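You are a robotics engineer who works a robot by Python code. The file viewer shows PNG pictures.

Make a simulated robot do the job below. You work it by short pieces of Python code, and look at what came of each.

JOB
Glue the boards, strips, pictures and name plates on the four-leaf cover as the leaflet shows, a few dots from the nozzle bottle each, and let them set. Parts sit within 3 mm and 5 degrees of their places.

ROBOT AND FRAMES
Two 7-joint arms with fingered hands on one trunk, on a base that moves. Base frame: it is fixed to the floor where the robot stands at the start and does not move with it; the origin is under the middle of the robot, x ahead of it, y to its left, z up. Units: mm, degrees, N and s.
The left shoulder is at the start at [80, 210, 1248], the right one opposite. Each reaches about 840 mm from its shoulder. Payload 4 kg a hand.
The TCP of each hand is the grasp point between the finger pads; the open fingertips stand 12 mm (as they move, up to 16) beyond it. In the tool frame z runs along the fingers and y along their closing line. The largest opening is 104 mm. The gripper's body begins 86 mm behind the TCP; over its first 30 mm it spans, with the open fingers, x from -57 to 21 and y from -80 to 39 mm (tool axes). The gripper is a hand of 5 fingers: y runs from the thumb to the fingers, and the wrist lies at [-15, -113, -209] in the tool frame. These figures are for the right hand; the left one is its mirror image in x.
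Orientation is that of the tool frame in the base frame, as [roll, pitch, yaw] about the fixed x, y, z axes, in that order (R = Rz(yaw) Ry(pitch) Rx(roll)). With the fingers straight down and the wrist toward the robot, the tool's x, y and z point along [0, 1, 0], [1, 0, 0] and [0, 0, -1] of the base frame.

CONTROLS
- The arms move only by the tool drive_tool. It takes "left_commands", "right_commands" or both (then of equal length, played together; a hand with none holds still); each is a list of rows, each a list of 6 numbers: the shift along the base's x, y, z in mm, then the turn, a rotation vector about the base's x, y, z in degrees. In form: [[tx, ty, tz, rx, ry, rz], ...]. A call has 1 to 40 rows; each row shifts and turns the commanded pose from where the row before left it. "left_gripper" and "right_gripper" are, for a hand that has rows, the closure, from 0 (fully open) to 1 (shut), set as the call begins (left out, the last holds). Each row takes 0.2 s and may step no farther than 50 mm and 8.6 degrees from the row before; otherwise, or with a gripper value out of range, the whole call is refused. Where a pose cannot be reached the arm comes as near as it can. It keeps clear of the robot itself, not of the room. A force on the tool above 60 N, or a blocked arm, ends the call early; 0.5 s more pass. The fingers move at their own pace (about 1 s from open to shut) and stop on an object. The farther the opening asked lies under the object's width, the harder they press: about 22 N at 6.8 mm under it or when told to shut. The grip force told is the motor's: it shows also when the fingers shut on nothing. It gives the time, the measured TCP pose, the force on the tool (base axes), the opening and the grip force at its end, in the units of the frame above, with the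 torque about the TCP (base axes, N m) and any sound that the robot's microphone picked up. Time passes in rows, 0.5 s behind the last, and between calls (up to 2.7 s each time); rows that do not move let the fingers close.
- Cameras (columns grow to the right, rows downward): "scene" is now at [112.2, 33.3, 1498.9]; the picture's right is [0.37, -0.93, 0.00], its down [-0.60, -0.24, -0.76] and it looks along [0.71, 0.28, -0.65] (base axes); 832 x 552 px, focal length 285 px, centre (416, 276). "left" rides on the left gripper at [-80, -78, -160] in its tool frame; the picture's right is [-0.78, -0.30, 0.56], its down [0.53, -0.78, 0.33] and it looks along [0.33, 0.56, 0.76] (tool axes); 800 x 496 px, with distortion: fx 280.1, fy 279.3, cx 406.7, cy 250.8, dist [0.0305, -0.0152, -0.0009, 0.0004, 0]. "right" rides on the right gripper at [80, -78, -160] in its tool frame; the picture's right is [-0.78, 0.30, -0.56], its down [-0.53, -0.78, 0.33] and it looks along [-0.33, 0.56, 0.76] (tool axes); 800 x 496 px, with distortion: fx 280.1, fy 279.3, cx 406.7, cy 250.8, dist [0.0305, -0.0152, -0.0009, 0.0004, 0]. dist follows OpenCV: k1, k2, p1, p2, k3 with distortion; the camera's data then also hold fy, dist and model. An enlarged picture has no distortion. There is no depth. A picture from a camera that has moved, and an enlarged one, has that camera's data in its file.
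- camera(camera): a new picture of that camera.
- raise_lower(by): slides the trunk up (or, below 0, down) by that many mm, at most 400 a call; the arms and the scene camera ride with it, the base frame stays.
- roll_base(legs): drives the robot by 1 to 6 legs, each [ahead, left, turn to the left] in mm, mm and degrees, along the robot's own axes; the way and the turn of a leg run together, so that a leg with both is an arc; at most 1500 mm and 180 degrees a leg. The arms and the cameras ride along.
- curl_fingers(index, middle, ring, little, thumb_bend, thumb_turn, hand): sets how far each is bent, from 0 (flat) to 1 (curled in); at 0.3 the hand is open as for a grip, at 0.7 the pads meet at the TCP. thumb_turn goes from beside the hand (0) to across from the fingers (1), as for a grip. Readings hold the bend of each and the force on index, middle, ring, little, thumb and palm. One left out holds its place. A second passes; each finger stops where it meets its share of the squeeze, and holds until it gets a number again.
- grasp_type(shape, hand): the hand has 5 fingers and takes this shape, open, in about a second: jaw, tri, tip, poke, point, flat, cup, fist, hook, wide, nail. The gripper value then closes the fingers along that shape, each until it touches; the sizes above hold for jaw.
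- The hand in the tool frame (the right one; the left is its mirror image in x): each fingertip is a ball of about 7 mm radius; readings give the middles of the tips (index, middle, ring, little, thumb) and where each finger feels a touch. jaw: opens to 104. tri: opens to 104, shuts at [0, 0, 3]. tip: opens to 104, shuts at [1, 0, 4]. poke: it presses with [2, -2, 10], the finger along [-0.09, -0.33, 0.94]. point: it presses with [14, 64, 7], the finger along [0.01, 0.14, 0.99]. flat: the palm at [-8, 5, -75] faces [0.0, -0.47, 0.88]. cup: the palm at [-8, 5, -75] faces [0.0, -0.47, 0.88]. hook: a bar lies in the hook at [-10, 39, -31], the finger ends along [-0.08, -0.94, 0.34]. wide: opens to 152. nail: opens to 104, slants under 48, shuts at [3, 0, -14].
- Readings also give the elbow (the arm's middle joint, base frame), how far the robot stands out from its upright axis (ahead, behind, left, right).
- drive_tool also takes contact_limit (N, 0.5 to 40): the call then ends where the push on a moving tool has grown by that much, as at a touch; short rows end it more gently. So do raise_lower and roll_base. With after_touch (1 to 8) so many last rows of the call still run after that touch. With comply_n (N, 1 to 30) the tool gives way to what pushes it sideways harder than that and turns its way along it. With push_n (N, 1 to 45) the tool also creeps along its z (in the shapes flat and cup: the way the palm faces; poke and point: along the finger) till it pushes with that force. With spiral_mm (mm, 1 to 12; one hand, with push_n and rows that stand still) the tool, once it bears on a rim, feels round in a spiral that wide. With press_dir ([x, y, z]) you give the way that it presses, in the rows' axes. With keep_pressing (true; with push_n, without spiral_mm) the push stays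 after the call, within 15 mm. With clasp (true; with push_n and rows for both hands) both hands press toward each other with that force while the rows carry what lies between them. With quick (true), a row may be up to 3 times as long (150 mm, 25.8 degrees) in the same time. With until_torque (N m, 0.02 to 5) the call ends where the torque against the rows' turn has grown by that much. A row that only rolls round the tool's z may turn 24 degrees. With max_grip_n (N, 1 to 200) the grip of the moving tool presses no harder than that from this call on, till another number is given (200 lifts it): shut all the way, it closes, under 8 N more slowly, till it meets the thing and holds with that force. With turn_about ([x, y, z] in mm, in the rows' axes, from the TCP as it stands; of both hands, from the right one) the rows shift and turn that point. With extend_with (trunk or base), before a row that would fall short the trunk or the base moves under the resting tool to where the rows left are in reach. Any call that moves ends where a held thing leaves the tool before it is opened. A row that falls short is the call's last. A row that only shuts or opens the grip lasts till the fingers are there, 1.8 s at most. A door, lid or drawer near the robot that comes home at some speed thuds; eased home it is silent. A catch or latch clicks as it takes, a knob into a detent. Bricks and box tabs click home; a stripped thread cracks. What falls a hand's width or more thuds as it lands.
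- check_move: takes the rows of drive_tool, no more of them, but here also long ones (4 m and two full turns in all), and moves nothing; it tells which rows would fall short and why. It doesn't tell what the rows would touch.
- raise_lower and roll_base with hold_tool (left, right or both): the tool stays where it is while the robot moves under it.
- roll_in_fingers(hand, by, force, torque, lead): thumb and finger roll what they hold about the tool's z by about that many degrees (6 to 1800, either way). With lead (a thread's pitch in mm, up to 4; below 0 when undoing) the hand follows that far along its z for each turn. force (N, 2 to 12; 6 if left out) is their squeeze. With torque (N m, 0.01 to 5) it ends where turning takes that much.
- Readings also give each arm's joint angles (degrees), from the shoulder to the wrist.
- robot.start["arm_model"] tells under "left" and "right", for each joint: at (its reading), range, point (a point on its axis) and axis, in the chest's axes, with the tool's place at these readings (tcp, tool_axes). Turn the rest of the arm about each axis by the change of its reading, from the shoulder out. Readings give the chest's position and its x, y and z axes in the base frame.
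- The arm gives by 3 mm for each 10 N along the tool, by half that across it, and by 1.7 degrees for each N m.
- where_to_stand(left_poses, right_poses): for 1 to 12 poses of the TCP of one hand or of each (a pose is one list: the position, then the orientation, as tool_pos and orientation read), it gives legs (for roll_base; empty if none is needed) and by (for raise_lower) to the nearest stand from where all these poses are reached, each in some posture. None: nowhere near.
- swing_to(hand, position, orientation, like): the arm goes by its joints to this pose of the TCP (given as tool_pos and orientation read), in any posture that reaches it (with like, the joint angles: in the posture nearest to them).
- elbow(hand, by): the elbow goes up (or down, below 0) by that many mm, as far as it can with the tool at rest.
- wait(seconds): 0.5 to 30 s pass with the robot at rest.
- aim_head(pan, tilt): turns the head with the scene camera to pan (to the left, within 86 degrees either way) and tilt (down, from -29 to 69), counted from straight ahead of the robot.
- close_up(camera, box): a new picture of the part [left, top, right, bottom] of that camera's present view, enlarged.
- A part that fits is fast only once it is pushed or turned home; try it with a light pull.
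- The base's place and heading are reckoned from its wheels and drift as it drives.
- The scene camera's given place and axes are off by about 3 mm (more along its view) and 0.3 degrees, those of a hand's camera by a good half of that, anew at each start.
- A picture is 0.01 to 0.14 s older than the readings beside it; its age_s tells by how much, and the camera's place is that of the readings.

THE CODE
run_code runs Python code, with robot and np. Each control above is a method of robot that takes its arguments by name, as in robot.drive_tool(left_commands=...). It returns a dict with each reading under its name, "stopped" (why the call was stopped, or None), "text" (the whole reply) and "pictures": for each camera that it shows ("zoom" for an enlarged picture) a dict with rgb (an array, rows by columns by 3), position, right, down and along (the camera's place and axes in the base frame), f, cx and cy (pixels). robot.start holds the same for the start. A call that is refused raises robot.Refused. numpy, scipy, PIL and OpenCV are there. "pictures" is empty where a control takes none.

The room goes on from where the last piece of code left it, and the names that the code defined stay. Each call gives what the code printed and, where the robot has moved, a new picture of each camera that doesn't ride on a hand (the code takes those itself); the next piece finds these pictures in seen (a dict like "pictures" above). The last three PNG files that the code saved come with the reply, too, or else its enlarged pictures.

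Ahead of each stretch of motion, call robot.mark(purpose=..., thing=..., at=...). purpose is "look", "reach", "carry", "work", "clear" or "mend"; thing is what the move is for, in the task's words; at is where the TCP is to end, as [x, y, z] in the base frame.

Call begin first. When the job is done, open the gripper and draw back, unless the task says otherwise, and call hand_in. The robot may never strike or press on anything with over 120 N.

Request:
begin()

```text
The code runs in /workdir/runs/start0.
clock: 0.0
left_tool_pos: [314.2, 388.1, 1157.4]
left_orientation: [-179.9, 0.0, 89.9]
left_wrist_force: [0.3, 0.1, -0.2]
left_torque: [0.01, 0.02, 0.02]
left_grip_width: 103.7
left_finger_force: 0.0
left_shape: jaw
left_bend: [0.3, 0.3, 0.3, 0.3, 0.3, 0.97]
left_finger forces: [0.0, 0.0, 0.0, 0.0, 0.1, 0.1]
left_fingertips: [[-6.6, 58.4, 3.0], [10.9, 59.2, 4.2], [28.2, 60.2, 0.0], [42.4, 57.1, -18.7], [0.7, -58.9, 1.9]]
left_joint angles: [-87.7, -66.5, 145.8, 122.4, 83.6, -113.0, 12.2]
left_elbow: [58.1, 476.5, 1110.3]
right_tool_pos: [552.2, 31.6, 1117.8]
right_orientation: [-179.9, 0.2, 90.0]
right_wrist_force: [-0.1, 0.6, 0.2]
right_torque: [0.05, 0.02, -0.03]
right_grip_width: 103.6
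right_finger_force: 0.1
right_shape: jaw
right_bend: [0.3, 0.3, 0.3, 0.3, 0.3, 0.97]
right_finger forces: [0.0, 0.0, 0.1, 0.0, 0.0, 0.0]
right_fingertips: [[6.1, 57.6, 3.4], [-10.8, 59.7, 4.1], [-27.9, 58.8, -0.2], [-43.5, 56.7, -19.1], [-0.2, -59.0, 2.2]]
right_joint angles: [-10.1, 66.6, -34.9, 81.4, 12.1, -109.4, 42.6]
right_elbow: [347.2, -174.2, 1111.4]
trunk travel left (down, up): [-623.0, 217.0]
robot x, y, heading: [2.4, 1.6, -0.3]
stands out: [628.0, 270.0, 544.0, 283.0]
chest position: [2.6, 1.7, 1247.3]
chest axes: [[1.0, 0.0, -0.0022], [0.0, 1.0, -0.0015], [0.0022, 0.0015, 1.0]]
head pan, tilt: [21.5, 40.3]
at 0 s; pictures: scene
```

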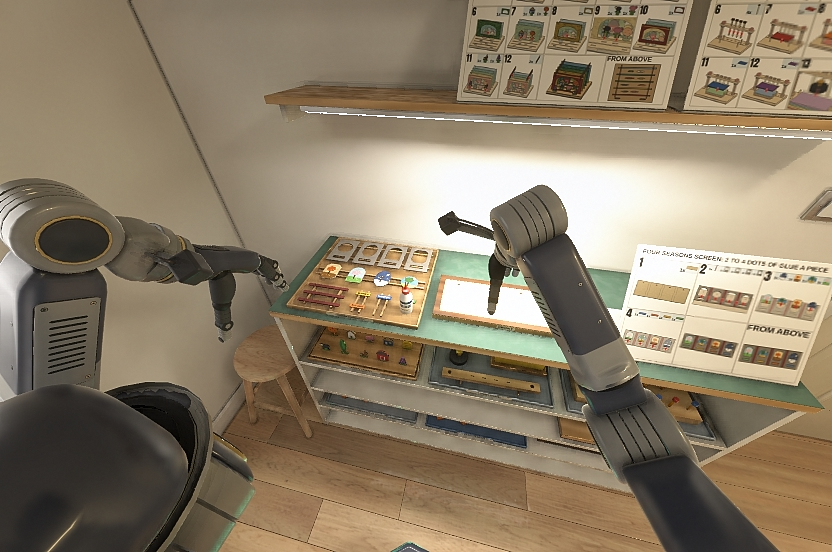

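```python
import json
from PIL import Image
print(robot.start.keys())
print(robot.start['arm_model'])
def save(p,name):
    Image.fromarray(np.asarray(p['rgb']).astype(np.uint8)).save(name)
def zoom(cam,box,name):
    r=robot.close_up(camera=cam,box=box)
    p=r['pictures']['zoom']
    save(p,name)
    print({k:v for k,v in p.items() if k!='rgb'}, p['rgb'].shape)
    return p
z1=zoom('scene',[610,235,832,395],'z1.png')
z2=zoom('scene',[280,225,450,340],'z2.png')
z3=zoom('scene',[420,250,590,360],'z3.png')
```

```text
dict_keys(['stopped', 'text', 'clock', 'left_tool_pos', 'left_orientation', 'left_wrist_force', 'left_torque', 'left_grip_width', 'left_finger_force', 'left_shape', 'left_bend', 'left_finger forces', 'left_fingertips', 'left_joint angles', 'left_elbow', 'right_tool_pos', 'right_orientation', 'right_wrist_force', 'right_torque', 'right_grip_width', 'right_finger_force', 'right_shape', 'right_bend', 'right_finger forces', 'right_fingertips', 'right_joint angles', 'right_elbow', 'trunk travel left (down, up)', 'robot x, y, heading', 'stands out', 'chest position', 'chest axes', 'head pan, tilt', 'pictures', 'arm_model'])
{'left': {'at': [-87.74, -66.48, 145.81, 122.38, 83.57, -113.05, 12.2], 'range': [[-107.0, 107.0], [-66.0, 124.0], [-147.0, 147.0], [2.0, 147.0], [-164.0, 164.0], [-115.0, 115.0], [-172.0, 172.0]], 'point': [[77.1, 208.1, 70.6], [77.3, 208.2, 0.6], [74.1, 290.7, -35.2], [55.7, 476.2, -134.0], [96.6, 438.3, -53.3], [194.7, 398.6, 121.1], [237.0, 398.7, 65.3]], 'axis': [[-0.0022, -0.0015, 1.0], [-0.9992, -0.0395, -0.0022], [0.0353, -0.9168, 0.3978], [0.8365, -0.1907, -0.5138], [-0.4808, 0.1946, -0.855], [-0.1677, -0.9775, -0.1282], [-0.6038, -0.0009, 0.7972]], 'slides': [False, False, False, False, False, False, False], 'tcp': [308.7, 383.8, -87.9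], 'tool_axes': [[-0.0007, 1.0, 0.0006], [1.0, 0.0007, 0.0024], [0.0024, 0.0006, -1.0]]}, 'right': {'at': [-10.06, 66.57, -34.94, 81.38, 12.13, -109.4, 42.55], 'range': [[-107.0, 107.0], [-66.0, 124.0], [-147.0, 147.0], [2.0, 147.0], [-164.0, 164.0], [-115.0, 115.0], [-172.0, 172.0]], 'point': [[77.1, -211.9, 70.0], [77.3, -211.8, 0.0], [158.7, -197.3, -35.6], [344.2, -175.9, -133.8], [360.8, -116.1, -57.9], [432.7, 13.8, 82.0], [475.0, 13.9, 26.3]], 'axis': [[0.0022, 0.0015, -1.0], [0.1747, -0.9846, -0.0011], [0.9043, 0.1609, -0.3955], [0.3663, -0.7682, 0.5251], [0.3525, 0.6368, 0.6857], [0.5391, -0.7371, 0.4075], [0.6045, 0.0017, -0.7966]], 'slides': [False, False, False, False, False, False, False], 'tcp': [546.8, 29.2, -126.8], 'tool_axes': [[-0.0005, 1.0, 0.0018], [1.0, 0.0005, 0.0033], [0.0033, 0.0018, -1.0]]}}
{'position': array([ 112.2,   33.3, 1498.9]), 'right': array([ 3.668e-01, -9.303e-01,  6.000e-04]), 'down': array([-0.603 , -0.2382, -0.7614]), 'along': array([ 0.7085,  0.2789, -0.6483]), 'f': 983.0, 'cx': -603.2, 'cy': 141.4, 'age_s': 0.041} (552, 832, 3)
{'position': array([ 112.2,   33.3, 1498.9]), 'right': array([ 3.668e-01, -9.303e-01,  6.000e-04]), 'down': array([-0.603 , -0.2382, -0.7614]), 'along': array([ 0.7085,  0.2789, -0.6483]), 'f': 1367.6, 'cx': 660.8, 'cy': 244.8, 'age_s': 0.041} (552, 832, 3)
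{'position': array([ 112.2,   33.3, 1498.9]), 'right': array([ 3.668e-01, -9.303e-01,  6.000e-04]), 'down': array([-0.603 , -0.2382, -0.7614]), 'along': array([ 0.7085,  0.2789, -0.6483]), 'f': 1394.4, 'cx': -19.6, 'cy': 134.1, 'age_s': 0.041} (552, 832, 3)
at 0 s; pictures: z1.png, z2.png, z3.png
```

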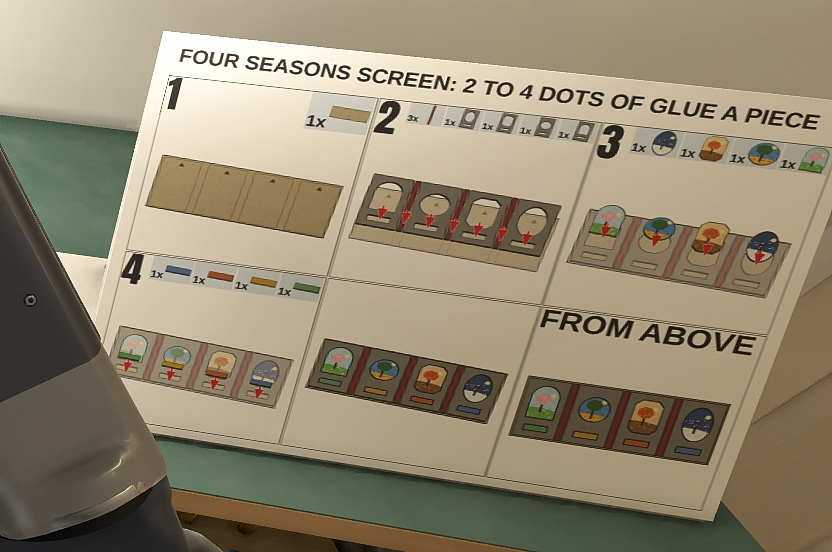

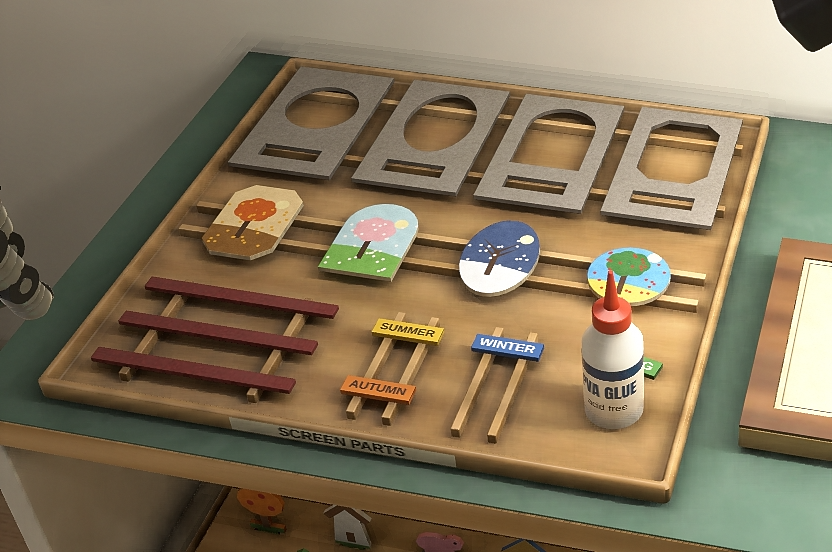

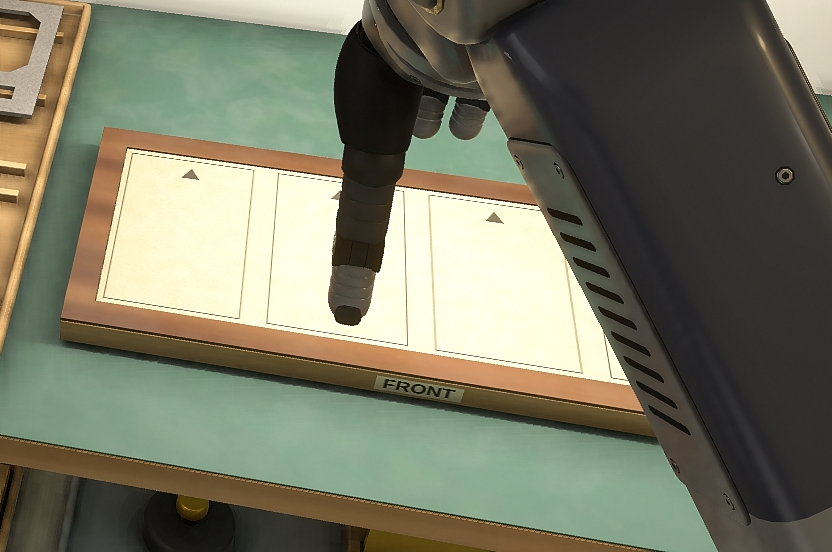

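```python
z=zoom('scene',[690,255,770,315],'z1.png')
z=zoom('scene',[745,320,825,380],'z2.png')
z=zoom('scene',[615,300,700,365],'z3.png')
```

```text
{'position': array([ 112.2,   33.3, 1498.9]), 'right': array([ 3.668e-01, -9.303e-01,  6.000e-04]), 'down': array([-0.603 , -0.2382, -0.7614]), 'along': array([ 0.7085,  0.2789, -0.6483]), 'f': 2621.2, 'cx': -2472.8, 'cy': 193.2, 'age_s': 0.041} (552, 832, 3)
{'position': array([ 112.2,   33.3, 1498.9]), 'right': array([ 3.668e-01, -9.303e-01,  6.000e-04]), 'down': array([-0.603 , -0.2382, -0.7614]), 'along': array([ 0.7085,  0.2789, -0.6483]), 'f': 2621.2, 'cx': -2978.8, 'cy': -404.8, 'age_s': 0.041} (552, 832, 3)
{'position': array([ 112.2,   33.3, 1498.9]), 'right': array([ 3.668e-01, -9.303e-01,  6.000e-04]), 'down': array([-0.603 , -0.2382, -0.7614]), 'along': array([ 0.7085,  0.2789, -0.6483]), 'f': 2419.6, 'cx': -1634.9, 'cy': -203.8, 'age_s': 0.041} (552, 832, 3)
at 0 s; pictures: z1.png, z2.png, z3.png
```

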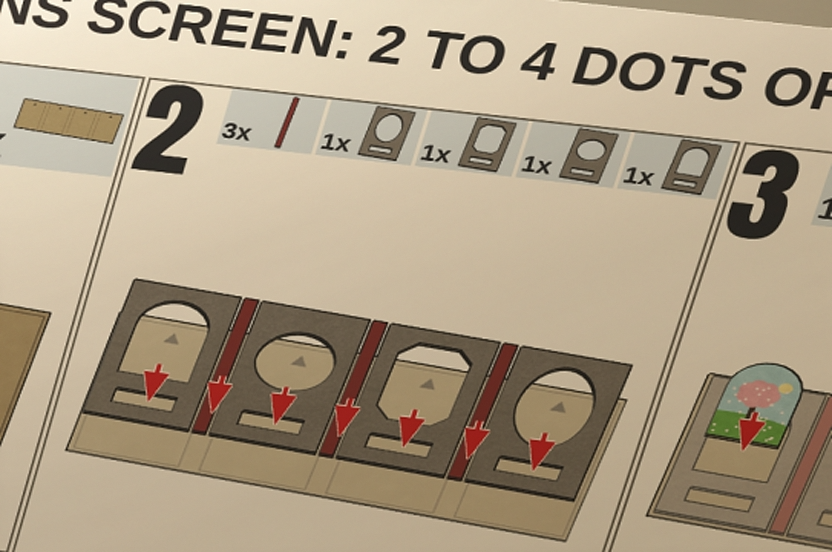

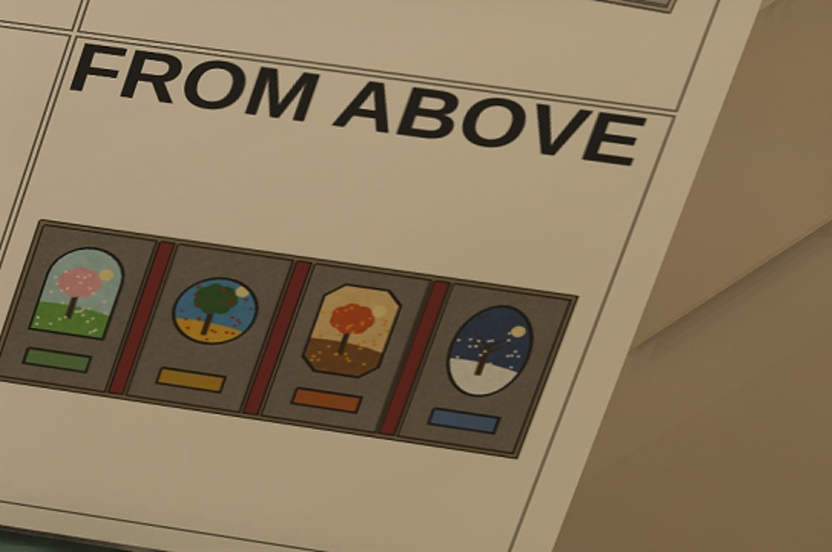

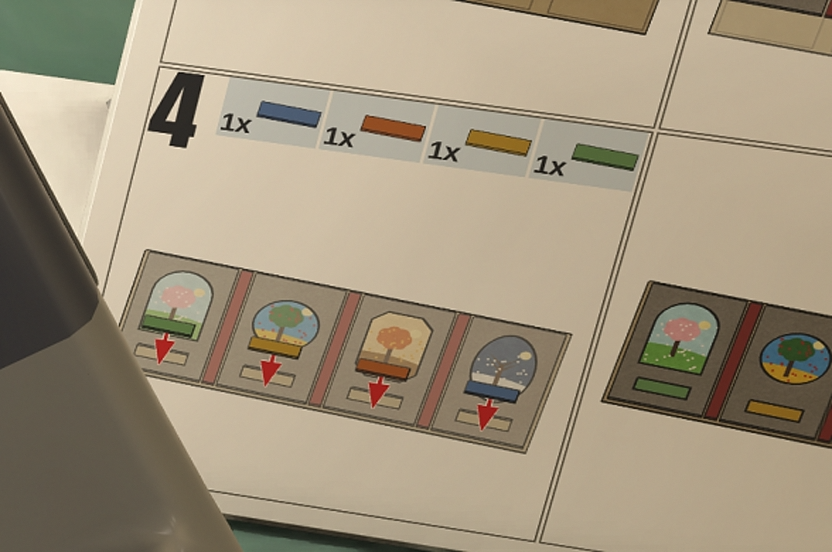

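```python
def cam(c,name=None):
    r=robot.camera(camera=c)
    p=r['pictures'][c]
    if name: save(p,name)
    return p
L0=cam('left','l0.png'); R0=cam('right','r0.png'); S0=cam('scene','s0.png')
for p in (L0,R0,S0): print({k:v for k,v in p.items() if k!='rgb'})
```

```text
{'position': array([ 236.1,  308.8, 1316.9]), 'right': array([-0.2981, -0.7776, -0.5537]), 'down': array([-0.7781,  0.5339, -0.3308]), 'along': array([ 0.5528,  0.3323, -0.7642]), 'f': 280.1, 'cx': 406.7, 'cy': 250.8, 'fy': 279.3, 'dist': array([ 0.0305, -0.0152, -0.0009,  0.0004,  0.    ]), 'model': 'radial', 'age_s': 0.021}
{'position': array([ 473.1,  111.9, 1279. ]), 'right': array([ 0.2982, -0.7754,  0.5565]), 'down': array([-0.7769, -0.5358, -0.3304]), 'along': array([ 0.5545, -0.3339, -0.7622]), 'f': 280.1, 'cx': 406.7, 'cy': 250.8, 'fy': 279.3, 'dist': array([ 0.0305, -0.0152, -0.0009,  0.0004,  0.    ]), 'model': 'radial', 'age_s': 0.029}
{'position': array([ 112.2,   33.3, 1498.9]), 'right': array([ 3.668e-01, -9.303e-01,  6.000e-04]), 'down': array([-0.603 , -0.2382, -0.7614]), 'along': array([ 0.7085,  0.2789, -0.6483]), 'f': 284.9, 'cx': 416.0, 'cy': 276.0, 'age_s': 0.041}
at 0 s; pictures: l0.png, r0.png, s0.png
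```

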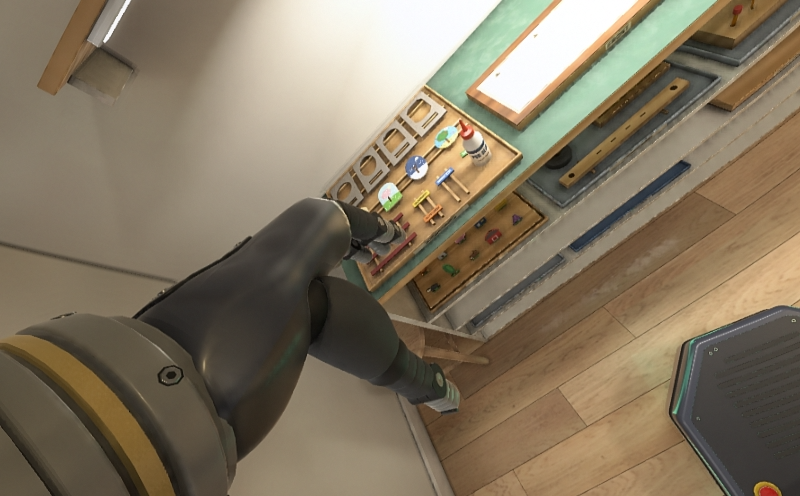

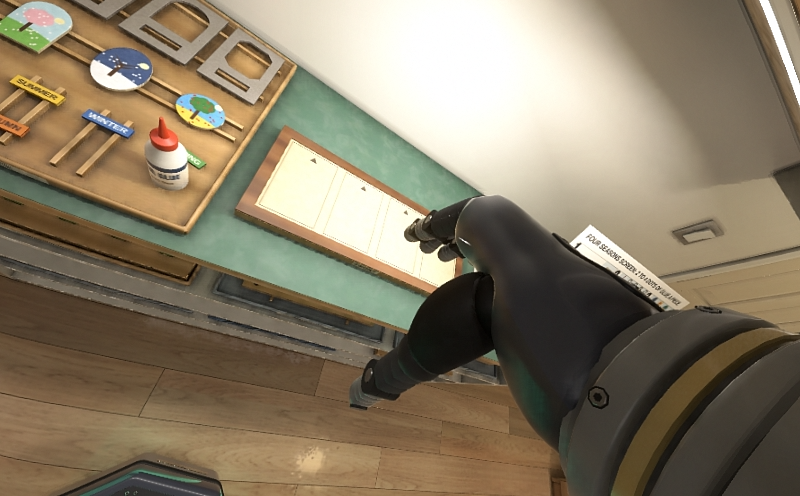

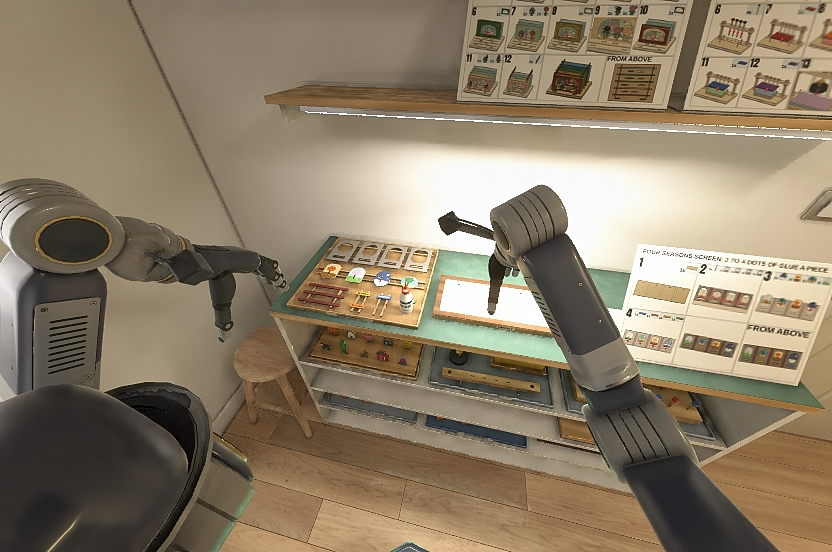

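```python
import cv2
def ray(p,u,v):
    if p.get('dist') is not None:
        K=np.array([[p['f'],0,p['cx']],[0,p.get('fy',p['f']),p['cy']],[0,0,1]])
        x,y=cv2.undistortPoints(np.array([[[u,v]]],float),K,np.array(p['dist'],float))[0,0]
    else:
        x=(u-p['cx'])/p['f']; y=(v-p['cy'])/p.get('fy',p['f'])
    d=np.array(p['along'])+x*np.array(p['right'])+y*np.array(p['down'])
    return np.array(p['position'],float), d/np.linalg.norm(d)
def onz(p,u,v,z):
    o,d=ray(p,u,v); return o+d*(z-o[2])/d[2]
def proj(p,X):
    X=np.atleast_2d(np.array(X,float))-np.array(p['position'])
    c=np.stack([X@p['right'],X@p['down'],X@p['along']],1)
    x=c[:,0]/c[:,2]; y=c[:,1]/c[:,2]
    if p.get('dist') is not None:
        k1,k2,p1,p2,k3=p['dist']; r2=x*x+y*y
        s=1+k1*r2+k2*r2*r2+k3*r2**3
        x,y=x*s+2*p1*x*y+p2*(r2+2*x*x), y*s+p1*(r2+2*y*y)+2*p2*x*y
    return np.stack([p['f']*x+p['cx'],p.get('fy',p['f'])*y+p['cy']],1)
def tri(*obs):
    A=np.zeros((3,3)); b=np.zeros(3); rs=[]
    for p,u,v in obs:
        o,d=ray(p,u,v); M=np.eye(3)-np.outer(d,d); A+=M; b+=M@o; rs.append((o,M))
    X=np.linalg.solve(A,b)
    return X.round(1),[round(float(np.linalg.norm(M@(X-o))),1) for o,M in rs]
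zr1=zoom('right',[220,110,470,300],'z1.png')
zr2=zoom('right',[0,0,300,240],'z2.png')
zl1=zoom('left',[320,70,550,290],'z3.png')
```

```text
{'position': array([ 473.1,  111.9, 1279. ]), 'right': array([ 0.2982, -0.7754,  0.5565]), 'down': array([-0.7769, -0.5358, -0.3304]), 'along': array([ 0.5545, -0.3339, -0.7622]), 'f': 739.0, 'cx': 560.5, 'cy': 369.1, 'age_s': 0.029} (499, 800, 3)
{'position': array([ 473.1,  111.9, 1279. ]), 'right': array([ 0.2982, -0.7754,  0.5565]), 'down': array([-0.7769, -0.5358, -0.3304]), 'along': array([ 0.5545, -0.3339, -0.7622]), 'f': 540.4, 'cx': 862.4, 'cy': 519.1, 'age_s': 0.029} (499, 800, 3)
{'position': array([ 236.1,  308.8, 1316.9]), 'right': array([-0.2981, -0.7776, -0.5537]), 'down': array([-0.7781,  0.5339, -0.3308]), 'along': array([ 0.5528,  0.3323, -0.7642]), 'f': 640.1, 'cx': 336.1, 'cy': 409.4, 'age_s': 0.021} (499, 800, 3)
at 0 s; pictures: z1.png, z2.png, z3.png
```

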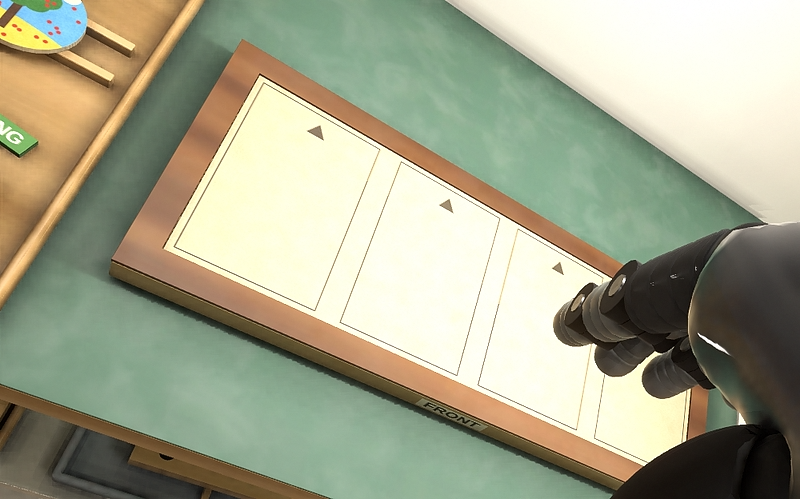

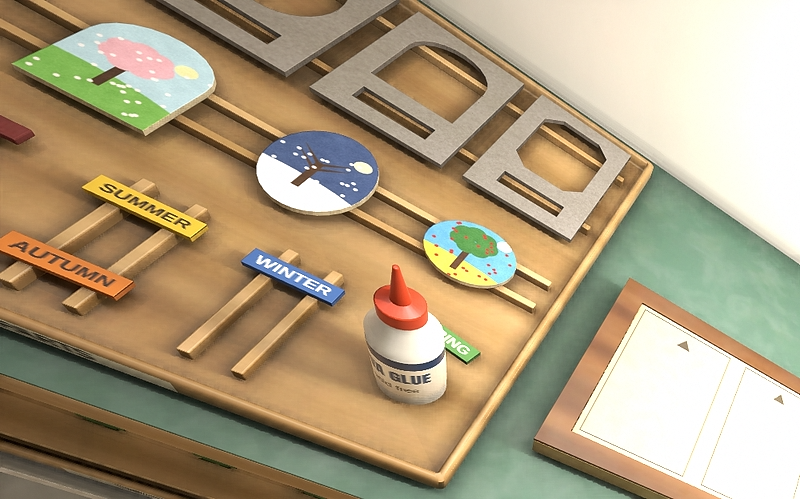

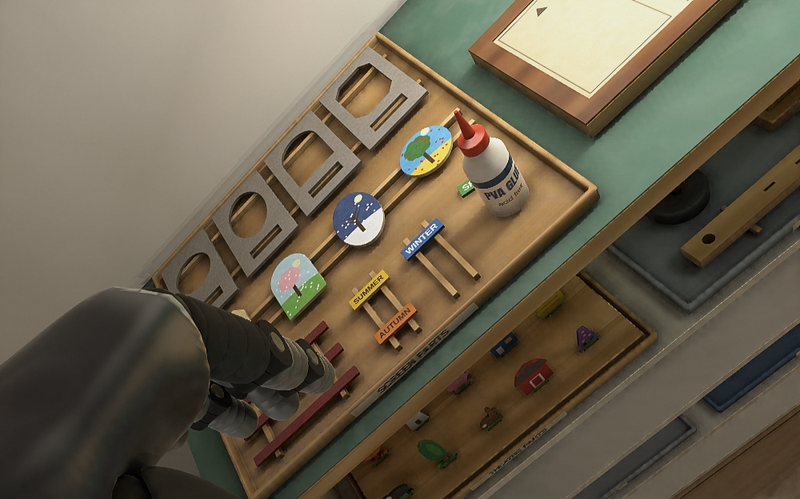

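```python
print('nozzle tip',tri((z2,611,271),(zr2,396,266),(zl1,456,111)))
print('cover holder near-left top',tri((z3,61,319),(zr1,111,261),(zl1,587,124)))
print('cover holder far-left top',tri((z3,104,128),(zr1,243,39),(zl1,470,49)))
print('tri1',tri((z3,191,169),(zr1,318,125),(zl1,541,6)))
print('tri3',tri((z3,494,212),(zr1,558,261)))
print('leaf1 near-left',tri((z3,104,298),(zr1,174,247)))
print('leaf1 near-right',tri((z3,240,318),(zr1,315,311)))
print('leaf1 far-left',tri((z3,132,152),(zr1,264,82)))
print('leaf1 far-right',tri((z3,254,169),(zr1,380,150)))
print('leaf2 near-left',tri((z3,267,323),(zr1,340,322)))
print('leaf2 near-right',tri((z3,408,345),(zr1,458,375)))
print('leaf3 near-left',tri((z3,435,350),(zr1,478,385)))
print('leaf3 near-right',tri((z3,581,372),(zr1,578,430)))
print('oct board near-right',tri((z2,711,227),(zr2,569,238),(zl1,427,91)))
print('oct board near-left',tri((z2,601,213),(zr2,464,176),(zl1,373,148)))
print('oct board far-right',tri((z2,742,113),(zr2,631,153),(zl1,368,47)))
print('winter near-right',tri((z2,541,358),(zr2,333,303),(zl1,444,226)))
print('rail end',tri((z2,493,436),(zr2,238,369),(zl1,478,274)))
print('tray near-right',tri((z2,668,487),(zr2,442,478),(zl1,596,189)))
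print('tray far-right',tri((z2,767,119),(zr2,650,166),(zl1,380,36)))
```

```text
nozzle tip (array([661. , 279.5, 966.5]), [1.2, 1.7, 2.3])
cover holder near-left top (array([662.4, 196.1, 865. ]), [1.1, 2.0, 2.2])
cover holder far-left top (array([841.1, 225.5, 867.9]), [1.5, 3.4, 3.0])
tri1 (array([814.8, 157.1, 873.3]), [0.5, 4.0, 3.9])
tri3 (array([871.1, -39. , 851.9]), [0.1, 0.1])
leaf1 near-left (array([696.3, 179.9, 855.9]), [0.2, 0.2])
leaf1 near-right (array([708.7,  96.6, 858.7]), [0.3, 0.3])
leaf1 far-left (array([839. , 204.3, 853.2]), [0.4, 0.4])
leaf1 far-right (array([846.8, 119.7, 858.7]), [0.4, 0.4])
leaf2 near-left (array([712.7,  80.4, 856.6]), [0.4, 0.4])
leaf2 near-right (array([726.5,  -3. , 857.2]), [0.8, 0.8])
leaf3 near-left (array([728.3, -18.6, 857.4]), [0.8, 0.8])
leaf3 near-right (array([ 740.4, -100.9,  860.2]), [1.2, 1.2])
oct board near-right (array([842. , 280.8, 861.6]), [0.8, 3.1, 2.5])
oct board near-left (array([824.8, 358.8, 864.3]), [2.2, 3.8, 3.5])
oct board far-right (array([980.3, 304. , 862.8]), [2.8, 2.3, 5.1])
winter near-right (array([676.3, 339.6, 857.7]), [0.8, 2.3, 3.0])
rail end (array([606.8, 338.4, 855.9]), [1.8, 3.7, 3.9])
tray near-right (array([608.6, 222.7, 855. ]), [1.2, 3.0, 3.5])
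tray far-right (array([988.3, 285.9, 857.8]), [1.5, 3.5, 5.0])
at 0 s; pictures: none, as the robot has not moved
```

```python
zb=zoom('scene',[385,275,430,320],'z1.png')
zrb=zoom('right',[125,105,225,200],'z2.png')
th=np.radians(8.9); U=np.array([np.cos(th),np.sin(th),0]); V=np.array([-np.sin(th),np.cos(th),0])
def uv(X): X=np.array(X); return np.array([X@U,X@V,X[2]]).round(1)
for nm,px,z in [('table fl',(270,312),838),('table fr',(824,410),838),('table back l',(331,236),838),('leaflet bl',(612,355),838),('leaflet br',(796,385),838),('stool',(262,355),450),('cabinet foot l',(324,420),0),('base front',(410,543),250)]:
    X=onz(S0,*px,z); print(nm,X.round(0),uv(X))
print('shelf corner',tri((S0,265,97),(L0,38,86)), uv(tri((S0,265,97),(L0,38,86))[0]))
print('leaflet top-left',tri((S0,638,244),(R0,591,224)), uv(tri((S0,638,244),(R0,591,224))[0]))
for px in [(683,343),(671,415),(785,307)]:
    for z in (200,300): print(px,z,onz(L0,*px,z).round(0))
```

```text
{'position': array([ 112.2,   33.3, 1498.9]), 'right': array([ 3.668e-01, -9.303e-01,  6.000e-04]), 'down': array([-0.603 , -0.2382, -0.7614]), 'along': array([ 0.7085,  0.2789, -0.6483]), 'f': 3495.0, 'cx': 520.3, 'cy': 12.3, 'age_s': 0.041} (552, 832, 3)
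{'position': array([ 473.1,  111.9, 1279. ]), 'right': array([ 0.2982, -0.7754,  0.5565]), 'down': array([-0.7769, -0.5358, -0.3304]), 'along': array([ 0.5545, -0.3339, -0.7622]), 'f': 1486.5, 'cx': 1612.8, 'cy': 764.4, 'age_s': 0.029} (499, 800, 3)
table fl [506. 677. 838.] [605.1 590.6 838. ]
table fr [ 737. -733.  838.] [ 614.5 -837.8  838. ]
table back l [947. 753. 838.] [1051.7  597.7  838. ]
leaflet bl [ 723. -295.  838.] [ 668.4 -403.6  838. ]
leaflet br [ 793. -708.  838.] [ 673.9 -822.2  838. ]
stool [531. 906. 450.] [664.5 813.5 450. ]
cabinet foot l [526. 699.   0.] [627.8 609.2   0. ]
base front [237. 102. 250.] [249.6  64.5 250. ]
shelf corner (array([ 751.4,  692.4, 1376.8]), [0.6, 0.6]) [ 849.5  567.8 1376.8]
leaflet top-left (array([ 863.3, -262.8, 1102.6]), [1.2, 1.2]) [ 812.2 -393.2 1102.6]
(683, 343) 200 [244. 112. 200.]
(683, 343) 300 [243. 129. 300.]
(671, 415) 200 [102. 248. 200.]
(671, 415) 300 [114. 253. 300.]
(785, 307) 200 [ 233. -120.  200.]
(785, 307) 300 [233. -81. 300.]
at 0 s; pictures: z1.png, z2.png
```

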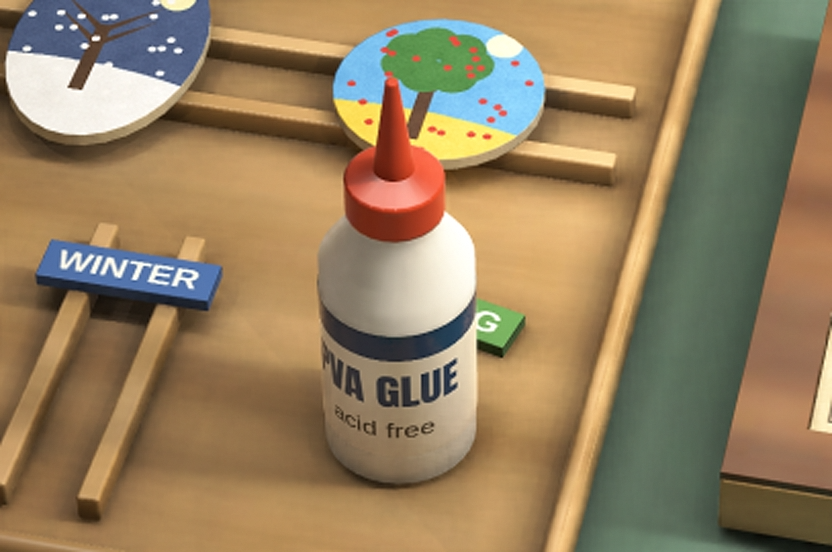

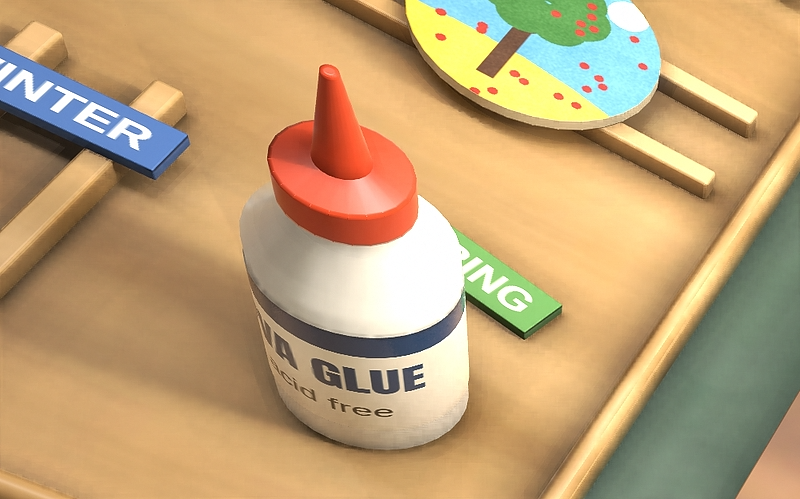

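```python
from PIL import ImageDraw
from scipy.spatial.transform import Rotation as Rot
def W(u,v,z): return u*U+v*V+np.array([0,0,z])
def rect(p,u0,u1,v0,v1,z,s=2,grid=20,name=None,polys=None):
    # top-down view: up=+u, left=+v
    h=int((u1-u0)*s); w=int((v1-v0)*s)
    uu=u1-(np.arange(h)+.5)/s; vv=v1-(np.arange(w)+.5)/s
    P=uu[:,None,None]*U+vv[None,:,None]*V+np.array([0,0,z])
    q=proj(p,P.reshape(-1,3)).reshape(h,w,2).astype(np.float32)
    im=cv2.remap(np.asarray(p['rgb']).astype(np.uint8),q[...,0]-.5,q[...,1]-.5,cv2.INTER_CUBIC)
    if name:
        I=Image.fromarray(im.copy()); d=ImageDraw.Draw(I,'RGBA')
        if grid:
            for u in np.arange(np.ceil(u0/grid)*grid,u1,grid):
                y=(u1-u)*s; d.line([(0,y),(w,y)],fill=(0,255,255,60)); d.text((2,y),str(int(u)),fill=(255,0,255,255))
            for v in np.arange(np.ceil(v0/grid)*grid,v1,grid):
                x=(v1-v)*s; d.line([(x,0),(x,h)],fill=(0,255,255,60)); d.text((x,2),str(int(v)),fill=(255,0,255,255))
        for pl in polys or []:
            d.line([((v1-b)*s,(u1-a)*s) for a,b in pl],fill=(255,0,0,200))
        I.save(name)
    return im
rect(z2,600,1050,100,600,857,2.2,20,'t1.png');
rect(zr1,660,900,-340,120,857,2.2,20,'t2.png');
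AM=robot.start['arm_model']
def fk(side,q):
    m=AM[side]; R=np.eye(3); t=np.zeros(3); J=[]
    for i in range(7):
        a=np.array(m['axis'][i]); a/=np.linalg.norm(a); p=np.array(m['point'][i])
        J.append((R@a,R@p+t))
        Ri=Rot.from_rotvec(a*np.radians(q[i]-m['at'][i])).as_matrix()
        t=R@(p-Ri@p)+t; R=R@Ri
    return R@np.array(m['tcp'])+t, R@np.array(m['tool_axes']).T, J
def ik(side,P,Rt,q0,n=80,margin=2):
    q=np.array(q0,float); rg=np.array(AM[side]['range']); lo=rg[:,0]+margin; hi=rg[:,1]-margin
    q=np.clip(q,lo,hi)
    for k in range(n):
        p,R,J=fk(side,q)
        e=np.r_[(P-p)/200,Rot.from_matrix(Rt@R.T).as_rotvec()]
        if np.linalg.norm(e)<1e-3: break
        Jm=np.array([np.r_[np.cross(a,p-c)/200,a] for a,c in J]).T
        free=np.ones(7,bool)
        for _ in range(3):
            Jf=Jm*free
            dq=Jf.T@np.linalg.solve(Jf@Jf.T+2e-3*np.eye(6),e)
            bad=((q<=lo)&(dq<0))|((q>=hi)&(dq>0))
            if not bad.any(): break
            free&=~bad
        m=np.abs(dq).max()
        if m>.3: dq*=.3/m
        q=np.clip(q+np.degrees(dq),lo,hi)
    p,R,J=fk(side,q)
    return q,np.linalg.norm(P-p),np.degrees(np.linalg.norm(Rot.from_matrix(Rt@R.T).as_rotvec())),J
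print(fk('left',AM['left']['at'])[:2])
```

```text
(array([308.7, 383.8, -87.9]), array([[-7.0e-04,  1.0e+00,  2.4e-03],
       [ 1.0e+00,  7.0e-04,  6.0e-04],
       [ 6.0e-04,  2.4e-03, -1.0e+00]]))
at 0 s; pictures: t1.png, t2.png
```

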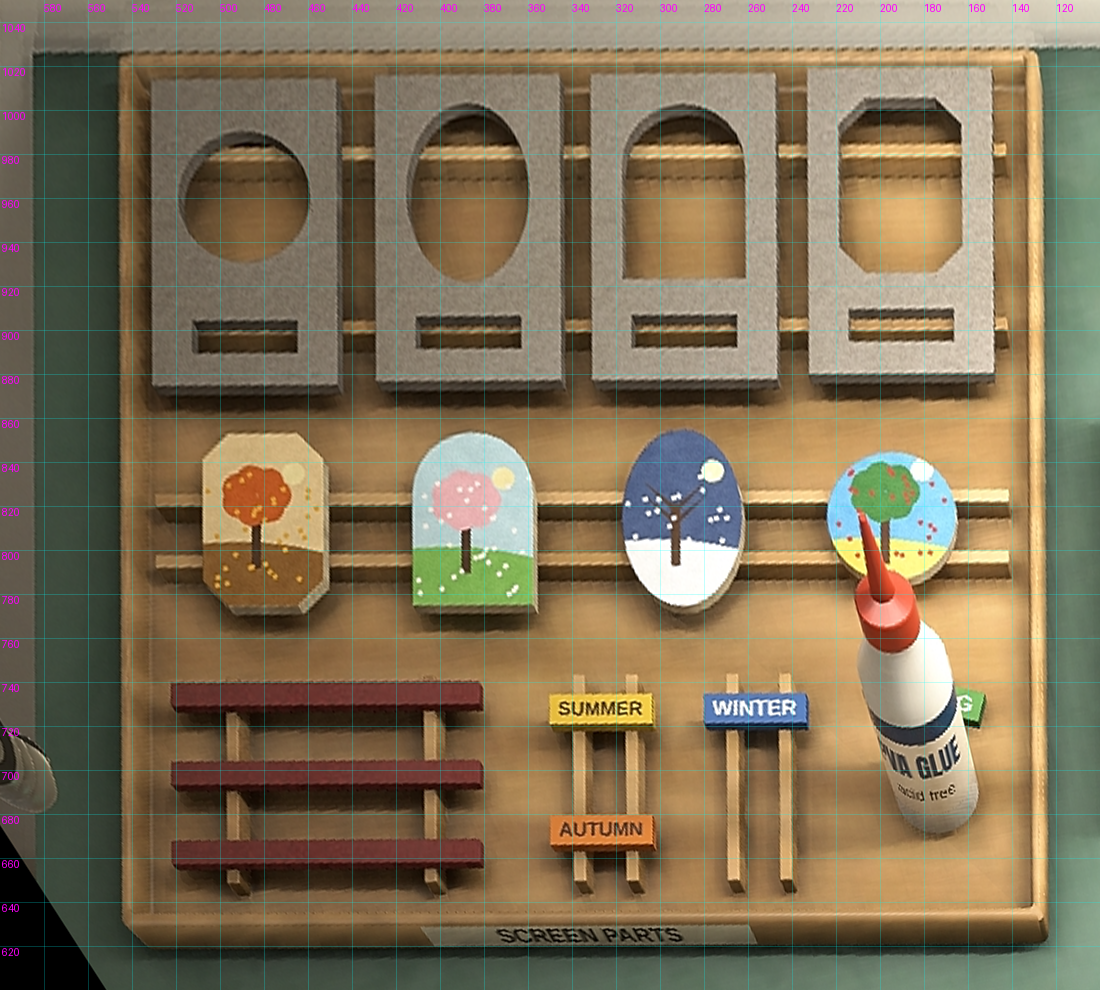

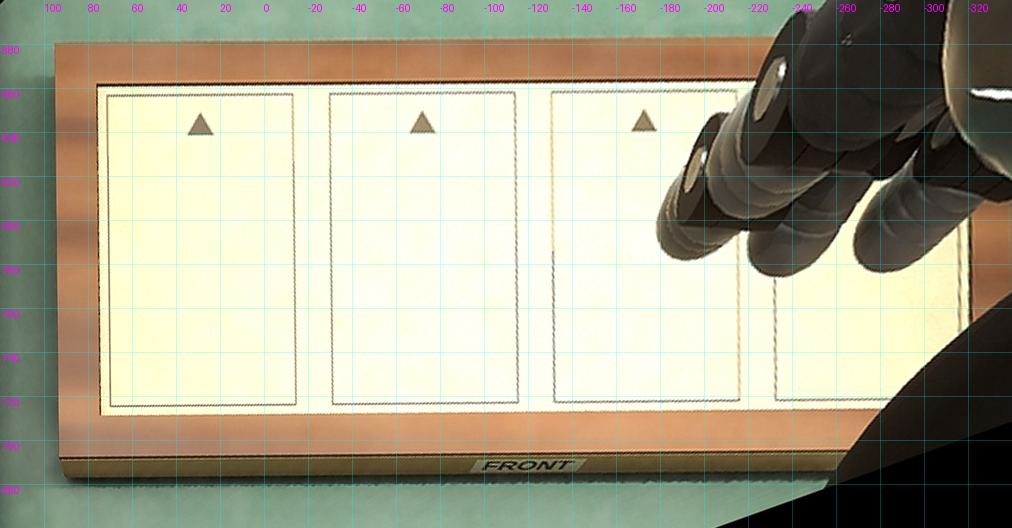

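```python
th=np.radians(9.4); U=np.array([np.cos(th),np.sin(th),0]); V=np.array([-np.sin(th),np.cos(th),0]); Z=np.array([0,0,1.])
tip,_=tri((zb,391,79),(zrb,328,69)); print(tip,_,uv(tip))
def side(p,c,name,s=5,r=40,z0=830,z1=985):
    o=np.array(p['position']); d=c-o; d[2]=0; d/=np.linalg.norm(d); l=np.array([-d[1],d[0],0])
    return d,l
def hgt(p,u,v,c,r):
    o,dd=ray(p,u,v); d=c-o; d[2]=0; D=np.linalg.norm(d); d/=D
    t=(D-r)/(dd@d); return (o+t*dd)[2]
print('radius',(477-318)/2/zb['f']*((np.array([661,279,905])-zb['position'])@zb['along']))
for nm,px,r in [('bottom',(400,484),21),('band lo',(400,361),22),('band hi',(398,336),22),('cyl top',(398,322),22),('cap lo',(395,241),13.5),('cap hi',(395,211),13.5),('cone base',(394,181),5.5)]:
    print(nm,hgt(zb,*px,tip,r).round(1))
print('spring corner',uv(tri((zb,525,316),(zrb,563,305))[0]),uv(tri((zb,505,348),(zrb,526,331))[0]),uv(tri((zb,504,357),(zrb,524,338))[0]))
print('winter corner',uv(tri((zb,222,266),(zrb,187,133))[0]),uv(tri((zb,209,301),(zrb,155,169))[0]),uv(tri((zb,208,310),(zrb,156,179))[0]))
print('rail end',uv(tri((zb,635,89),(zrb,756,110))[0]),uv(tri((zb,616,157),(zrb,714,172))[0]))
def Rdown(psi,lean=0):
    y=Rot.from_euler('z',psi,degrees=True).apply(U); z=-Z; x=np.cross(y,z); return np.array([x,y,z]).T
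def Rside(al,pitch):
    h=Rot.from_euler('z',al,degrees=True).apply(U); p=np.radians(pitch)
    z=h*np.cos(p)-Z*np.sin(p); x=h*np.sin(p)+Z*np.cos(p); return np.array([x,np.cross(z,x),z]).T
B=np.array([U,V,Z]).T
def test(side,stand,poses,q0):
    q=q0
    for nm,P,R in poses:
        Pc=B.T@(P-W(*stand)); Rc=B.T@R
        q,e,a,J=ik(side,Pc,Rc,q,200)
        print(nm,q.round(0),round(e,1),round(a,1),'elbow',(J[3][1]+np.array(stand)).round(0))
Lp=[('strip',W(700,453,860),Rdown(0)),('board1',W(895,485,860),Rdown(0)),('board4',W(895,185,860),Rdown(0)),('leaf1',W(740,22,860),Rdown(0)),('leaf4',W(740,-278,860),Rdown(0)),('leaf4 pic',W(800,-278,860),Rdown(0)),('strip3',W(787,-228,860),Rdown(-90)),('strip1',W(787,-28,860),Rdown(-90)),('pic1 -90',W(815,478,860),Rdown(-90)),('pic4 -90',W(815,190,860),Rdown(-90))]
for st in [(310,-80,1250),(310,-80,1170)]:
    print(st); test('left',st,Lp,[-40,-50,90,90,40,-90,0])
```

```text
[665.3 283.  962.2] [0.3, 0.3] [702.6 170.5 962.2]
radius 19.161340214592276
bottom 846.8
band lo 891.6
band hi 900.2
cyl top 904.9
cap lo 923.4
cap hi 933.2
cone base 935.3
spring corner [749.2 148.6 843.1] [736.  151.4 844. ] [735.2 151.5 841.4]
winter corner [740.6 228.4 853.5] [727.9 228.3 853. ] [727.2 228.4 850.1]
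rail end [843.5 137.6 843.3] [814.3 137.3 843.6]
(310, -80, 1250)
strip [-77. -46. 103.  80.  65. -61. -34.] 0.0 0.0 elbow [ 320.  332. 1040.]
board1 [-105.  -64.   93.   53.   86.  -35.  -30.] 35.3 8.4 elbow [ 438.  394. 1119.]
board4 [-105.  -48.   83.   86.   36.  -61.   30.] 145.7 15.7 elbow [ 426.  349. 1051.]
leaf1 [-105.   -1.   83.  109.  -12.  -75.   22.] 0.1 0.0 elbow [371. 144. 951.]
leaf4 [-87.  49.  60.  62. -65. -63.  43.] 0.0 0.0 elbow [ 381.  -91. 1045.]
leaf4 pic [-75.  54.  58.  51. -67. -58.  42.] 0.1 0.0 elbow [ 431. -105. 1065.]
strip3 [-53.  50.  51.  55.  -0. -83. -78.] 0.0 0.0 elbow [ 508.  -57. 1047.]
strip1 [ -39.   39.   56.   74.    5. -105.  -97.] 0.0 0.0 elbow [ 519.    2. 1012.]
pic1 -90 [  47.   72.   -4.    4.   29.  -94. -138.] 28.0 9.6 elbow [ 579.  332. 1141.]
pic4 -90 [  22.   41.   -1.   57.   37. -109. -103.] 0.0 0.0 elbow [ 555.  197. 1011.]
(310, -80, 1170)
strip [-78. -53. 110.  87.  67. -71. -27.] 0.1 0.0 elbow [321. 354. 984.]
board1 [-105.  -64.  108.   59.   74.  -48.  -25.] 29.2 8.5 elbow [ 438.  391. 1034.]
board4 [-105.  -64.   84.   98.   44.  -43.   34.] 49.0 12.9 elbow [ 438.  395. 1042.]
leaf1 [-82.  23.  71. 118. -24. -86.  -2.] 0.0 0.0 elbow [385.  18. 891.]
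leaf4 [-86.  52.  51.  70. -61. -75.  37.] 0.0 0.0 elbow [ 390. -102.  977.]
leaf4 pic [-75.  57.  50.  59. -62. -70.  35.] 0.1 0.0 elbow [ 435. -113.  998.]
strip3 [-54.  55.  48.  63.  -2. -94. -74.] 0.0 0.0 elbow [516. -72. 987.]
strip1 [ -22.   38.   24.   81.   25. -113.  -77.] 0.0 0.0 elbow [541.  59. 922.]
pic1 -90 [  47.   80.  -27.    4.   53. -102. -134.] 21.2 7.2 elbow [ 578.  349. 1100.]
pic4 -90 [  37.   49.  -29.   64.   61. -110.  -87.] 0.0 0.0 elbow [553. 264. 959.]
at 0 s; pictures: none, as the robot has not moved
```

```python
def nrm(a): a=np.array(a,float); return a/np.linalg.norm(a)
def rv(a,t): return Rot.from_rotvec(a*t).as_matrix()
def sub1(a,p,q):
    p=p-a*(a@p); q=q-a*(a@q); return np.arctan2(a@np.cross(p,q),p@q)
def dec3(a1,a2,a3,R):
    p=a3; q=R@a3; c=a1@a2
    al=(c*(a2@p)-a1@q)/(c*c-1); be=(c*(a1@q)-a2@p)/(c*c-1); n=np.cross(a1,a2)
    g2=(1-al*al-be*be-2*al*be*c)/(n@n)
    if g2<0: return []
    out=[]
    for s in (1,-1):
        zz=al*a1+be*a2+s*np.sqrt(g2)*n
        t2=sub1(a2,p,zz); t1=sub1(a1,zz,q)
        R3=(rv(a1,t1)@rv(a2,t2)).T@R
        e=nrm(np.cross(a3,a2)); t3=sub1(a3,e,R3@e); out.append(np.array([t1,t2,t3]))
    return out
def wrap(q): return (q+180)%360-180
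def allik(side,P,Rt,nphi=36):
    m=AM[side]; A=[nrm(a) for a in m['axis']]; Pt=[np.array(p) for p in m['point']]; at=np.array(m['at']); rg=np.array(m['range'])
    S=Pt[1]; Wc0=Pt[5]; R0=np.array(m['tool_axes']).T; R0=Rot.from_matrix(R0).as_matrix(); wt=R0.T@(Wc0-np.array(m['tcp']))
    Wc=P+Rt@wt; D=np.linalg.norm(Wc-S)
    q4=np.linspace(10,147,138); w=Rot.from_rotvec(np.radians(q4-at[3])[:,None]*A[3]).apply(Wc0-Pt[3])+Pt[3]-S; dd=np.linalg.norm(w,axis=1)
    if D>dd.max() or D<dd.min(): return []
    t4=np.interp(D,dd[::-1],q4[::-1]); R4=rv(A[3],np.radians(t4-at[3])); w=R4@(Wc0-Pt[3])+Pt[3]-S
    a=nrm(w); b=nrm(Wc-S); ax=np.cross(a,b); Rb=rv(nrm(ax),np.arctan2(np.linalg.norm(ax),a@b))
    out=[]
    for ph in np.linspace(0,2*np.pi,nphi,endpoint=False):
        Rs=rv(b,ph)@Rb
        for t in dec3(*A[:3],Rs):
            qa=wrap(at[:3]+np.degrees(t))
            if (qa<rg[:3,0]).any() or (qa>rg[:3,1]).any(): continue
            for s in dec3(*A[4:],(Rs@R4).T@Rt@R0.T):
                q=np.r_[qa,t4,wrap(at[4:]+np.degrees(s))]
                mg=np.minimum(q-rg[:,0],rg[:,1]-q).min()
                if mg>0: out.append((mg,q,S+Rs@(Pt[3]-S)))
    return out
def best(side,stand,P,R,show=False):
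    o=allik(side,B.T@(P-W(*stand)),B.T@R)
    o=[x for x in o if x[2][2]+stand[2]>940 and x[2][2]<60]
    if not o: return 0
    b=max(o,key=lambda x:x[0])
    if show: print(b[1].round(0),'elbow',(b[2]+stand).round(0),len(o))
    return int(b[0])
print([n for n,_,_ in Lp])
for st in [(310,v,z) for v in (-120,-60,0) for z in (1150,1200,1250)]:
    print(st,[best('left',st,P,R) for n,P,R in Lp])
```

```text
['strip', 'board1', 'board4', 'leaf1', 'leaf4', 'leaf4 pic', 'strip3', 'strip1', 'pic1 -90', 'pic4 -90']
(310, -120, 1150) [30, 23, 49, 25, 33, 36, 51, 47, 0, 37]
(310, -120, 1200) [33, 17, 50, 29, 34, 39, 56, 51, 0, 38]
(310, -120, 1250) [35, 0, 53, 35, 37, 44, 59, 51, 0, 40]
(310, -60, 1150) [30, 44, 52, 29, 33, 37, 51, 48, 0, 39]
(310, -60, 1200) [31, 40, 54, 33, 38, 42, 55, 54, 0, 44]
(310, -60, 1250) [32, 33, 56, 38, 40, 42, 49, 54, 0, 46]
(310, 0, 1150) [30, 45, 50, 32, 35, 30, 46, 50, 11, 42]
(310, 0, 1200) [30, 49, 54, 35, 40, 25, 41, 56, 0, 47]
(310, 0, 1250) [33, 49, 56, 36, 33, 15, 35, 55, 0, 47]
at 0 s; pictures: none, as the robot has not moved
```

```python
def Rinv(al,pitch):
    R=Rside(al,pitch).copy(); R[:,0]*=-1; R[:,1]*=-1; return R
for st in [(300,-40,1248),(300,-40,1190)]:
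    print(st,[best('left',st,P,R) for n,P,R in Lp])
    for al in (-10,0,10,20):
        print('grasp',al,end=' '); best('right',st,W(702,170,876),Rinv(al,10),True)
    for al in (30,50,70):
        for (u,v) in [(730,50),(845,50),(730,-300),(845,-300)]:
            R=Rside(al,8); tipt=np.array([-85,0,-15]); print('glue',al,u,v,end=' '); 
            if not best('right',st,W(u,v,860)-R@tipt,R,True): print()
```

```text
(300, -40, 1248) [32, 36, 59, 38, 43, 33, 42, 54, 0, 46]
grasp -10 [-46.  18. -39.  65. -76. -53.  12.] elbow [ 442. -203.  958.] 53
grasp 0 [-25.  15. -57.  72. -75. -41.  11.] elbow [ 446. -238.  956.] 54
grasp 10 [ -3.  15. -75.  77. -76. -27.  11.] elbow [ 449. -267.  956.] 55
grasp 20 [  7.  10. -73.  78. -84.  -6.  10.] elbow [ 419. -276.  951.] 55
glue 30 730 50 [-62.  11.  -5.  76.  97.  74.  -4.] elbow [ 397. -219.  950.] 38
glue 30 845 50 [-45.  23.  -9.  62.  98.  60.  -2.] elbow [ 450. -184.  964.] 54
glue 30 730 -300 [ 10. -27.   4. 107. 123.  -7. -37.] elbow [ 225. -223.  990.] 42
glue 30 845 -300 [18. -5. -8. 92. 37. -5. 47.] elbow [ 334. -240.  951.] 56
glue 50 730 50 [ 23.  -4. -78.  88.  94.  42.  -8.] elbow [ 349. -260.  949.] 41
glue 50 845 50 [-46.  14.   5.  73.  97.  28. -10.] elbow [ 413. -213.  952.] 64
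glue 50 730 -300 [ 14. -19.  16. 102.  93. -43.  -8.] elbow [ 266. -217.  971.] 48
glue 50 845 -300 [-50.   5.  79.  87.  78. -42.  -1.] elbow [ 378. -220.  949.] 57
glue 70 730 50 [-47.  -6.   4.  93. 109.  11. -23.] elbow [ 342. -288.  952.] 53
glue 70 845 50 [-22.  12.  -9.  75.  27.  -4.  60.] elbow [ 419. -238.  950.] 63
glue 70 730 -300 [-40. -17.  67.  92. 102. -60.  -7.] elbow [ 291. -300.  964.] 37
glue 70 845 -300 [ 38.  13.  -9.  74.  86. -62.  -5.] elbow [ 415. -284.  951.] 56
(300, -40, 1190) [31, 43, 54, 35, 38, 40, 48, 54, 0, 43]
grasp -10 [-23.  39. -87.  76. -45. -74.  13.] elbow [ 558. -196.  956.] 26
grasp 0 [-11.  39. -95.  83. -46. -63.  12.] elbow [ 568. -234.  958.] 29
grasp 10 [   0.   40. -102.   87.  -48.  -49.   12.] elbow [ 572. -271.  962.] 29
grasp 20 [  12.   34. -100.   89.  -51.  -29.    5.] elbow [ 541. -306.  944.] 35
glue 30 730 50 [ 58. -35. -94.  86.  63.  45. -10.] elbow [ 270. -117.  944.] 26
glue 30 845 50 [-13.  36. -64.  72. 128.  79.  -6.] elbow [ 545. -231.  941.] 36
glue 30 730 -300 [-33. -34.  28. 118. 118.  16. -17.] elbow [ 219. -345.  952.] 40
glue 30 845 -300 [-71.  33. 110. 102.  49. -35.   3.] elbow [415. -83. 944.] 38
glue 50 730 50 [  15.   37. -105.   98.  131.   80.   -4.] elbow [ 550. -317.  953.] 27
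glue 50 845 50 [ 11.  40. -87.  83. 135.  60.  -4.] elbow [ 563. -307.  960.] 40
glue 50 730 -300 [-39. -35.  47. 113. 102. -16.   7.] elbow [ 225. -358.  953.] 26
glue 50 845 -300 [-45.  39. 104.  96.  46. -72.  -7.] elbow [ 501. -101.  961.] 40
glue 70 730 50 [  41.   33. -112.  103.  129.   43.  -11.] elbow [ 493. -375.  941.] 34
glue 70 845 50 [-79.  63. 113.  85.  37. -51. -29.] elbow [ 414.   18. 1063.] 44
glue 70 730 -300 [-56. -35.  70. 102. 115. -43.  -0.] elbow [ 264. -390.  948.] 17
glue 70 845 -300 [  76.   70. -119.   84.   36.   26.  115.] elbow [ 429. -533. 1095.] 37
at 0 s; pictures: none, as the robot has not moved
```

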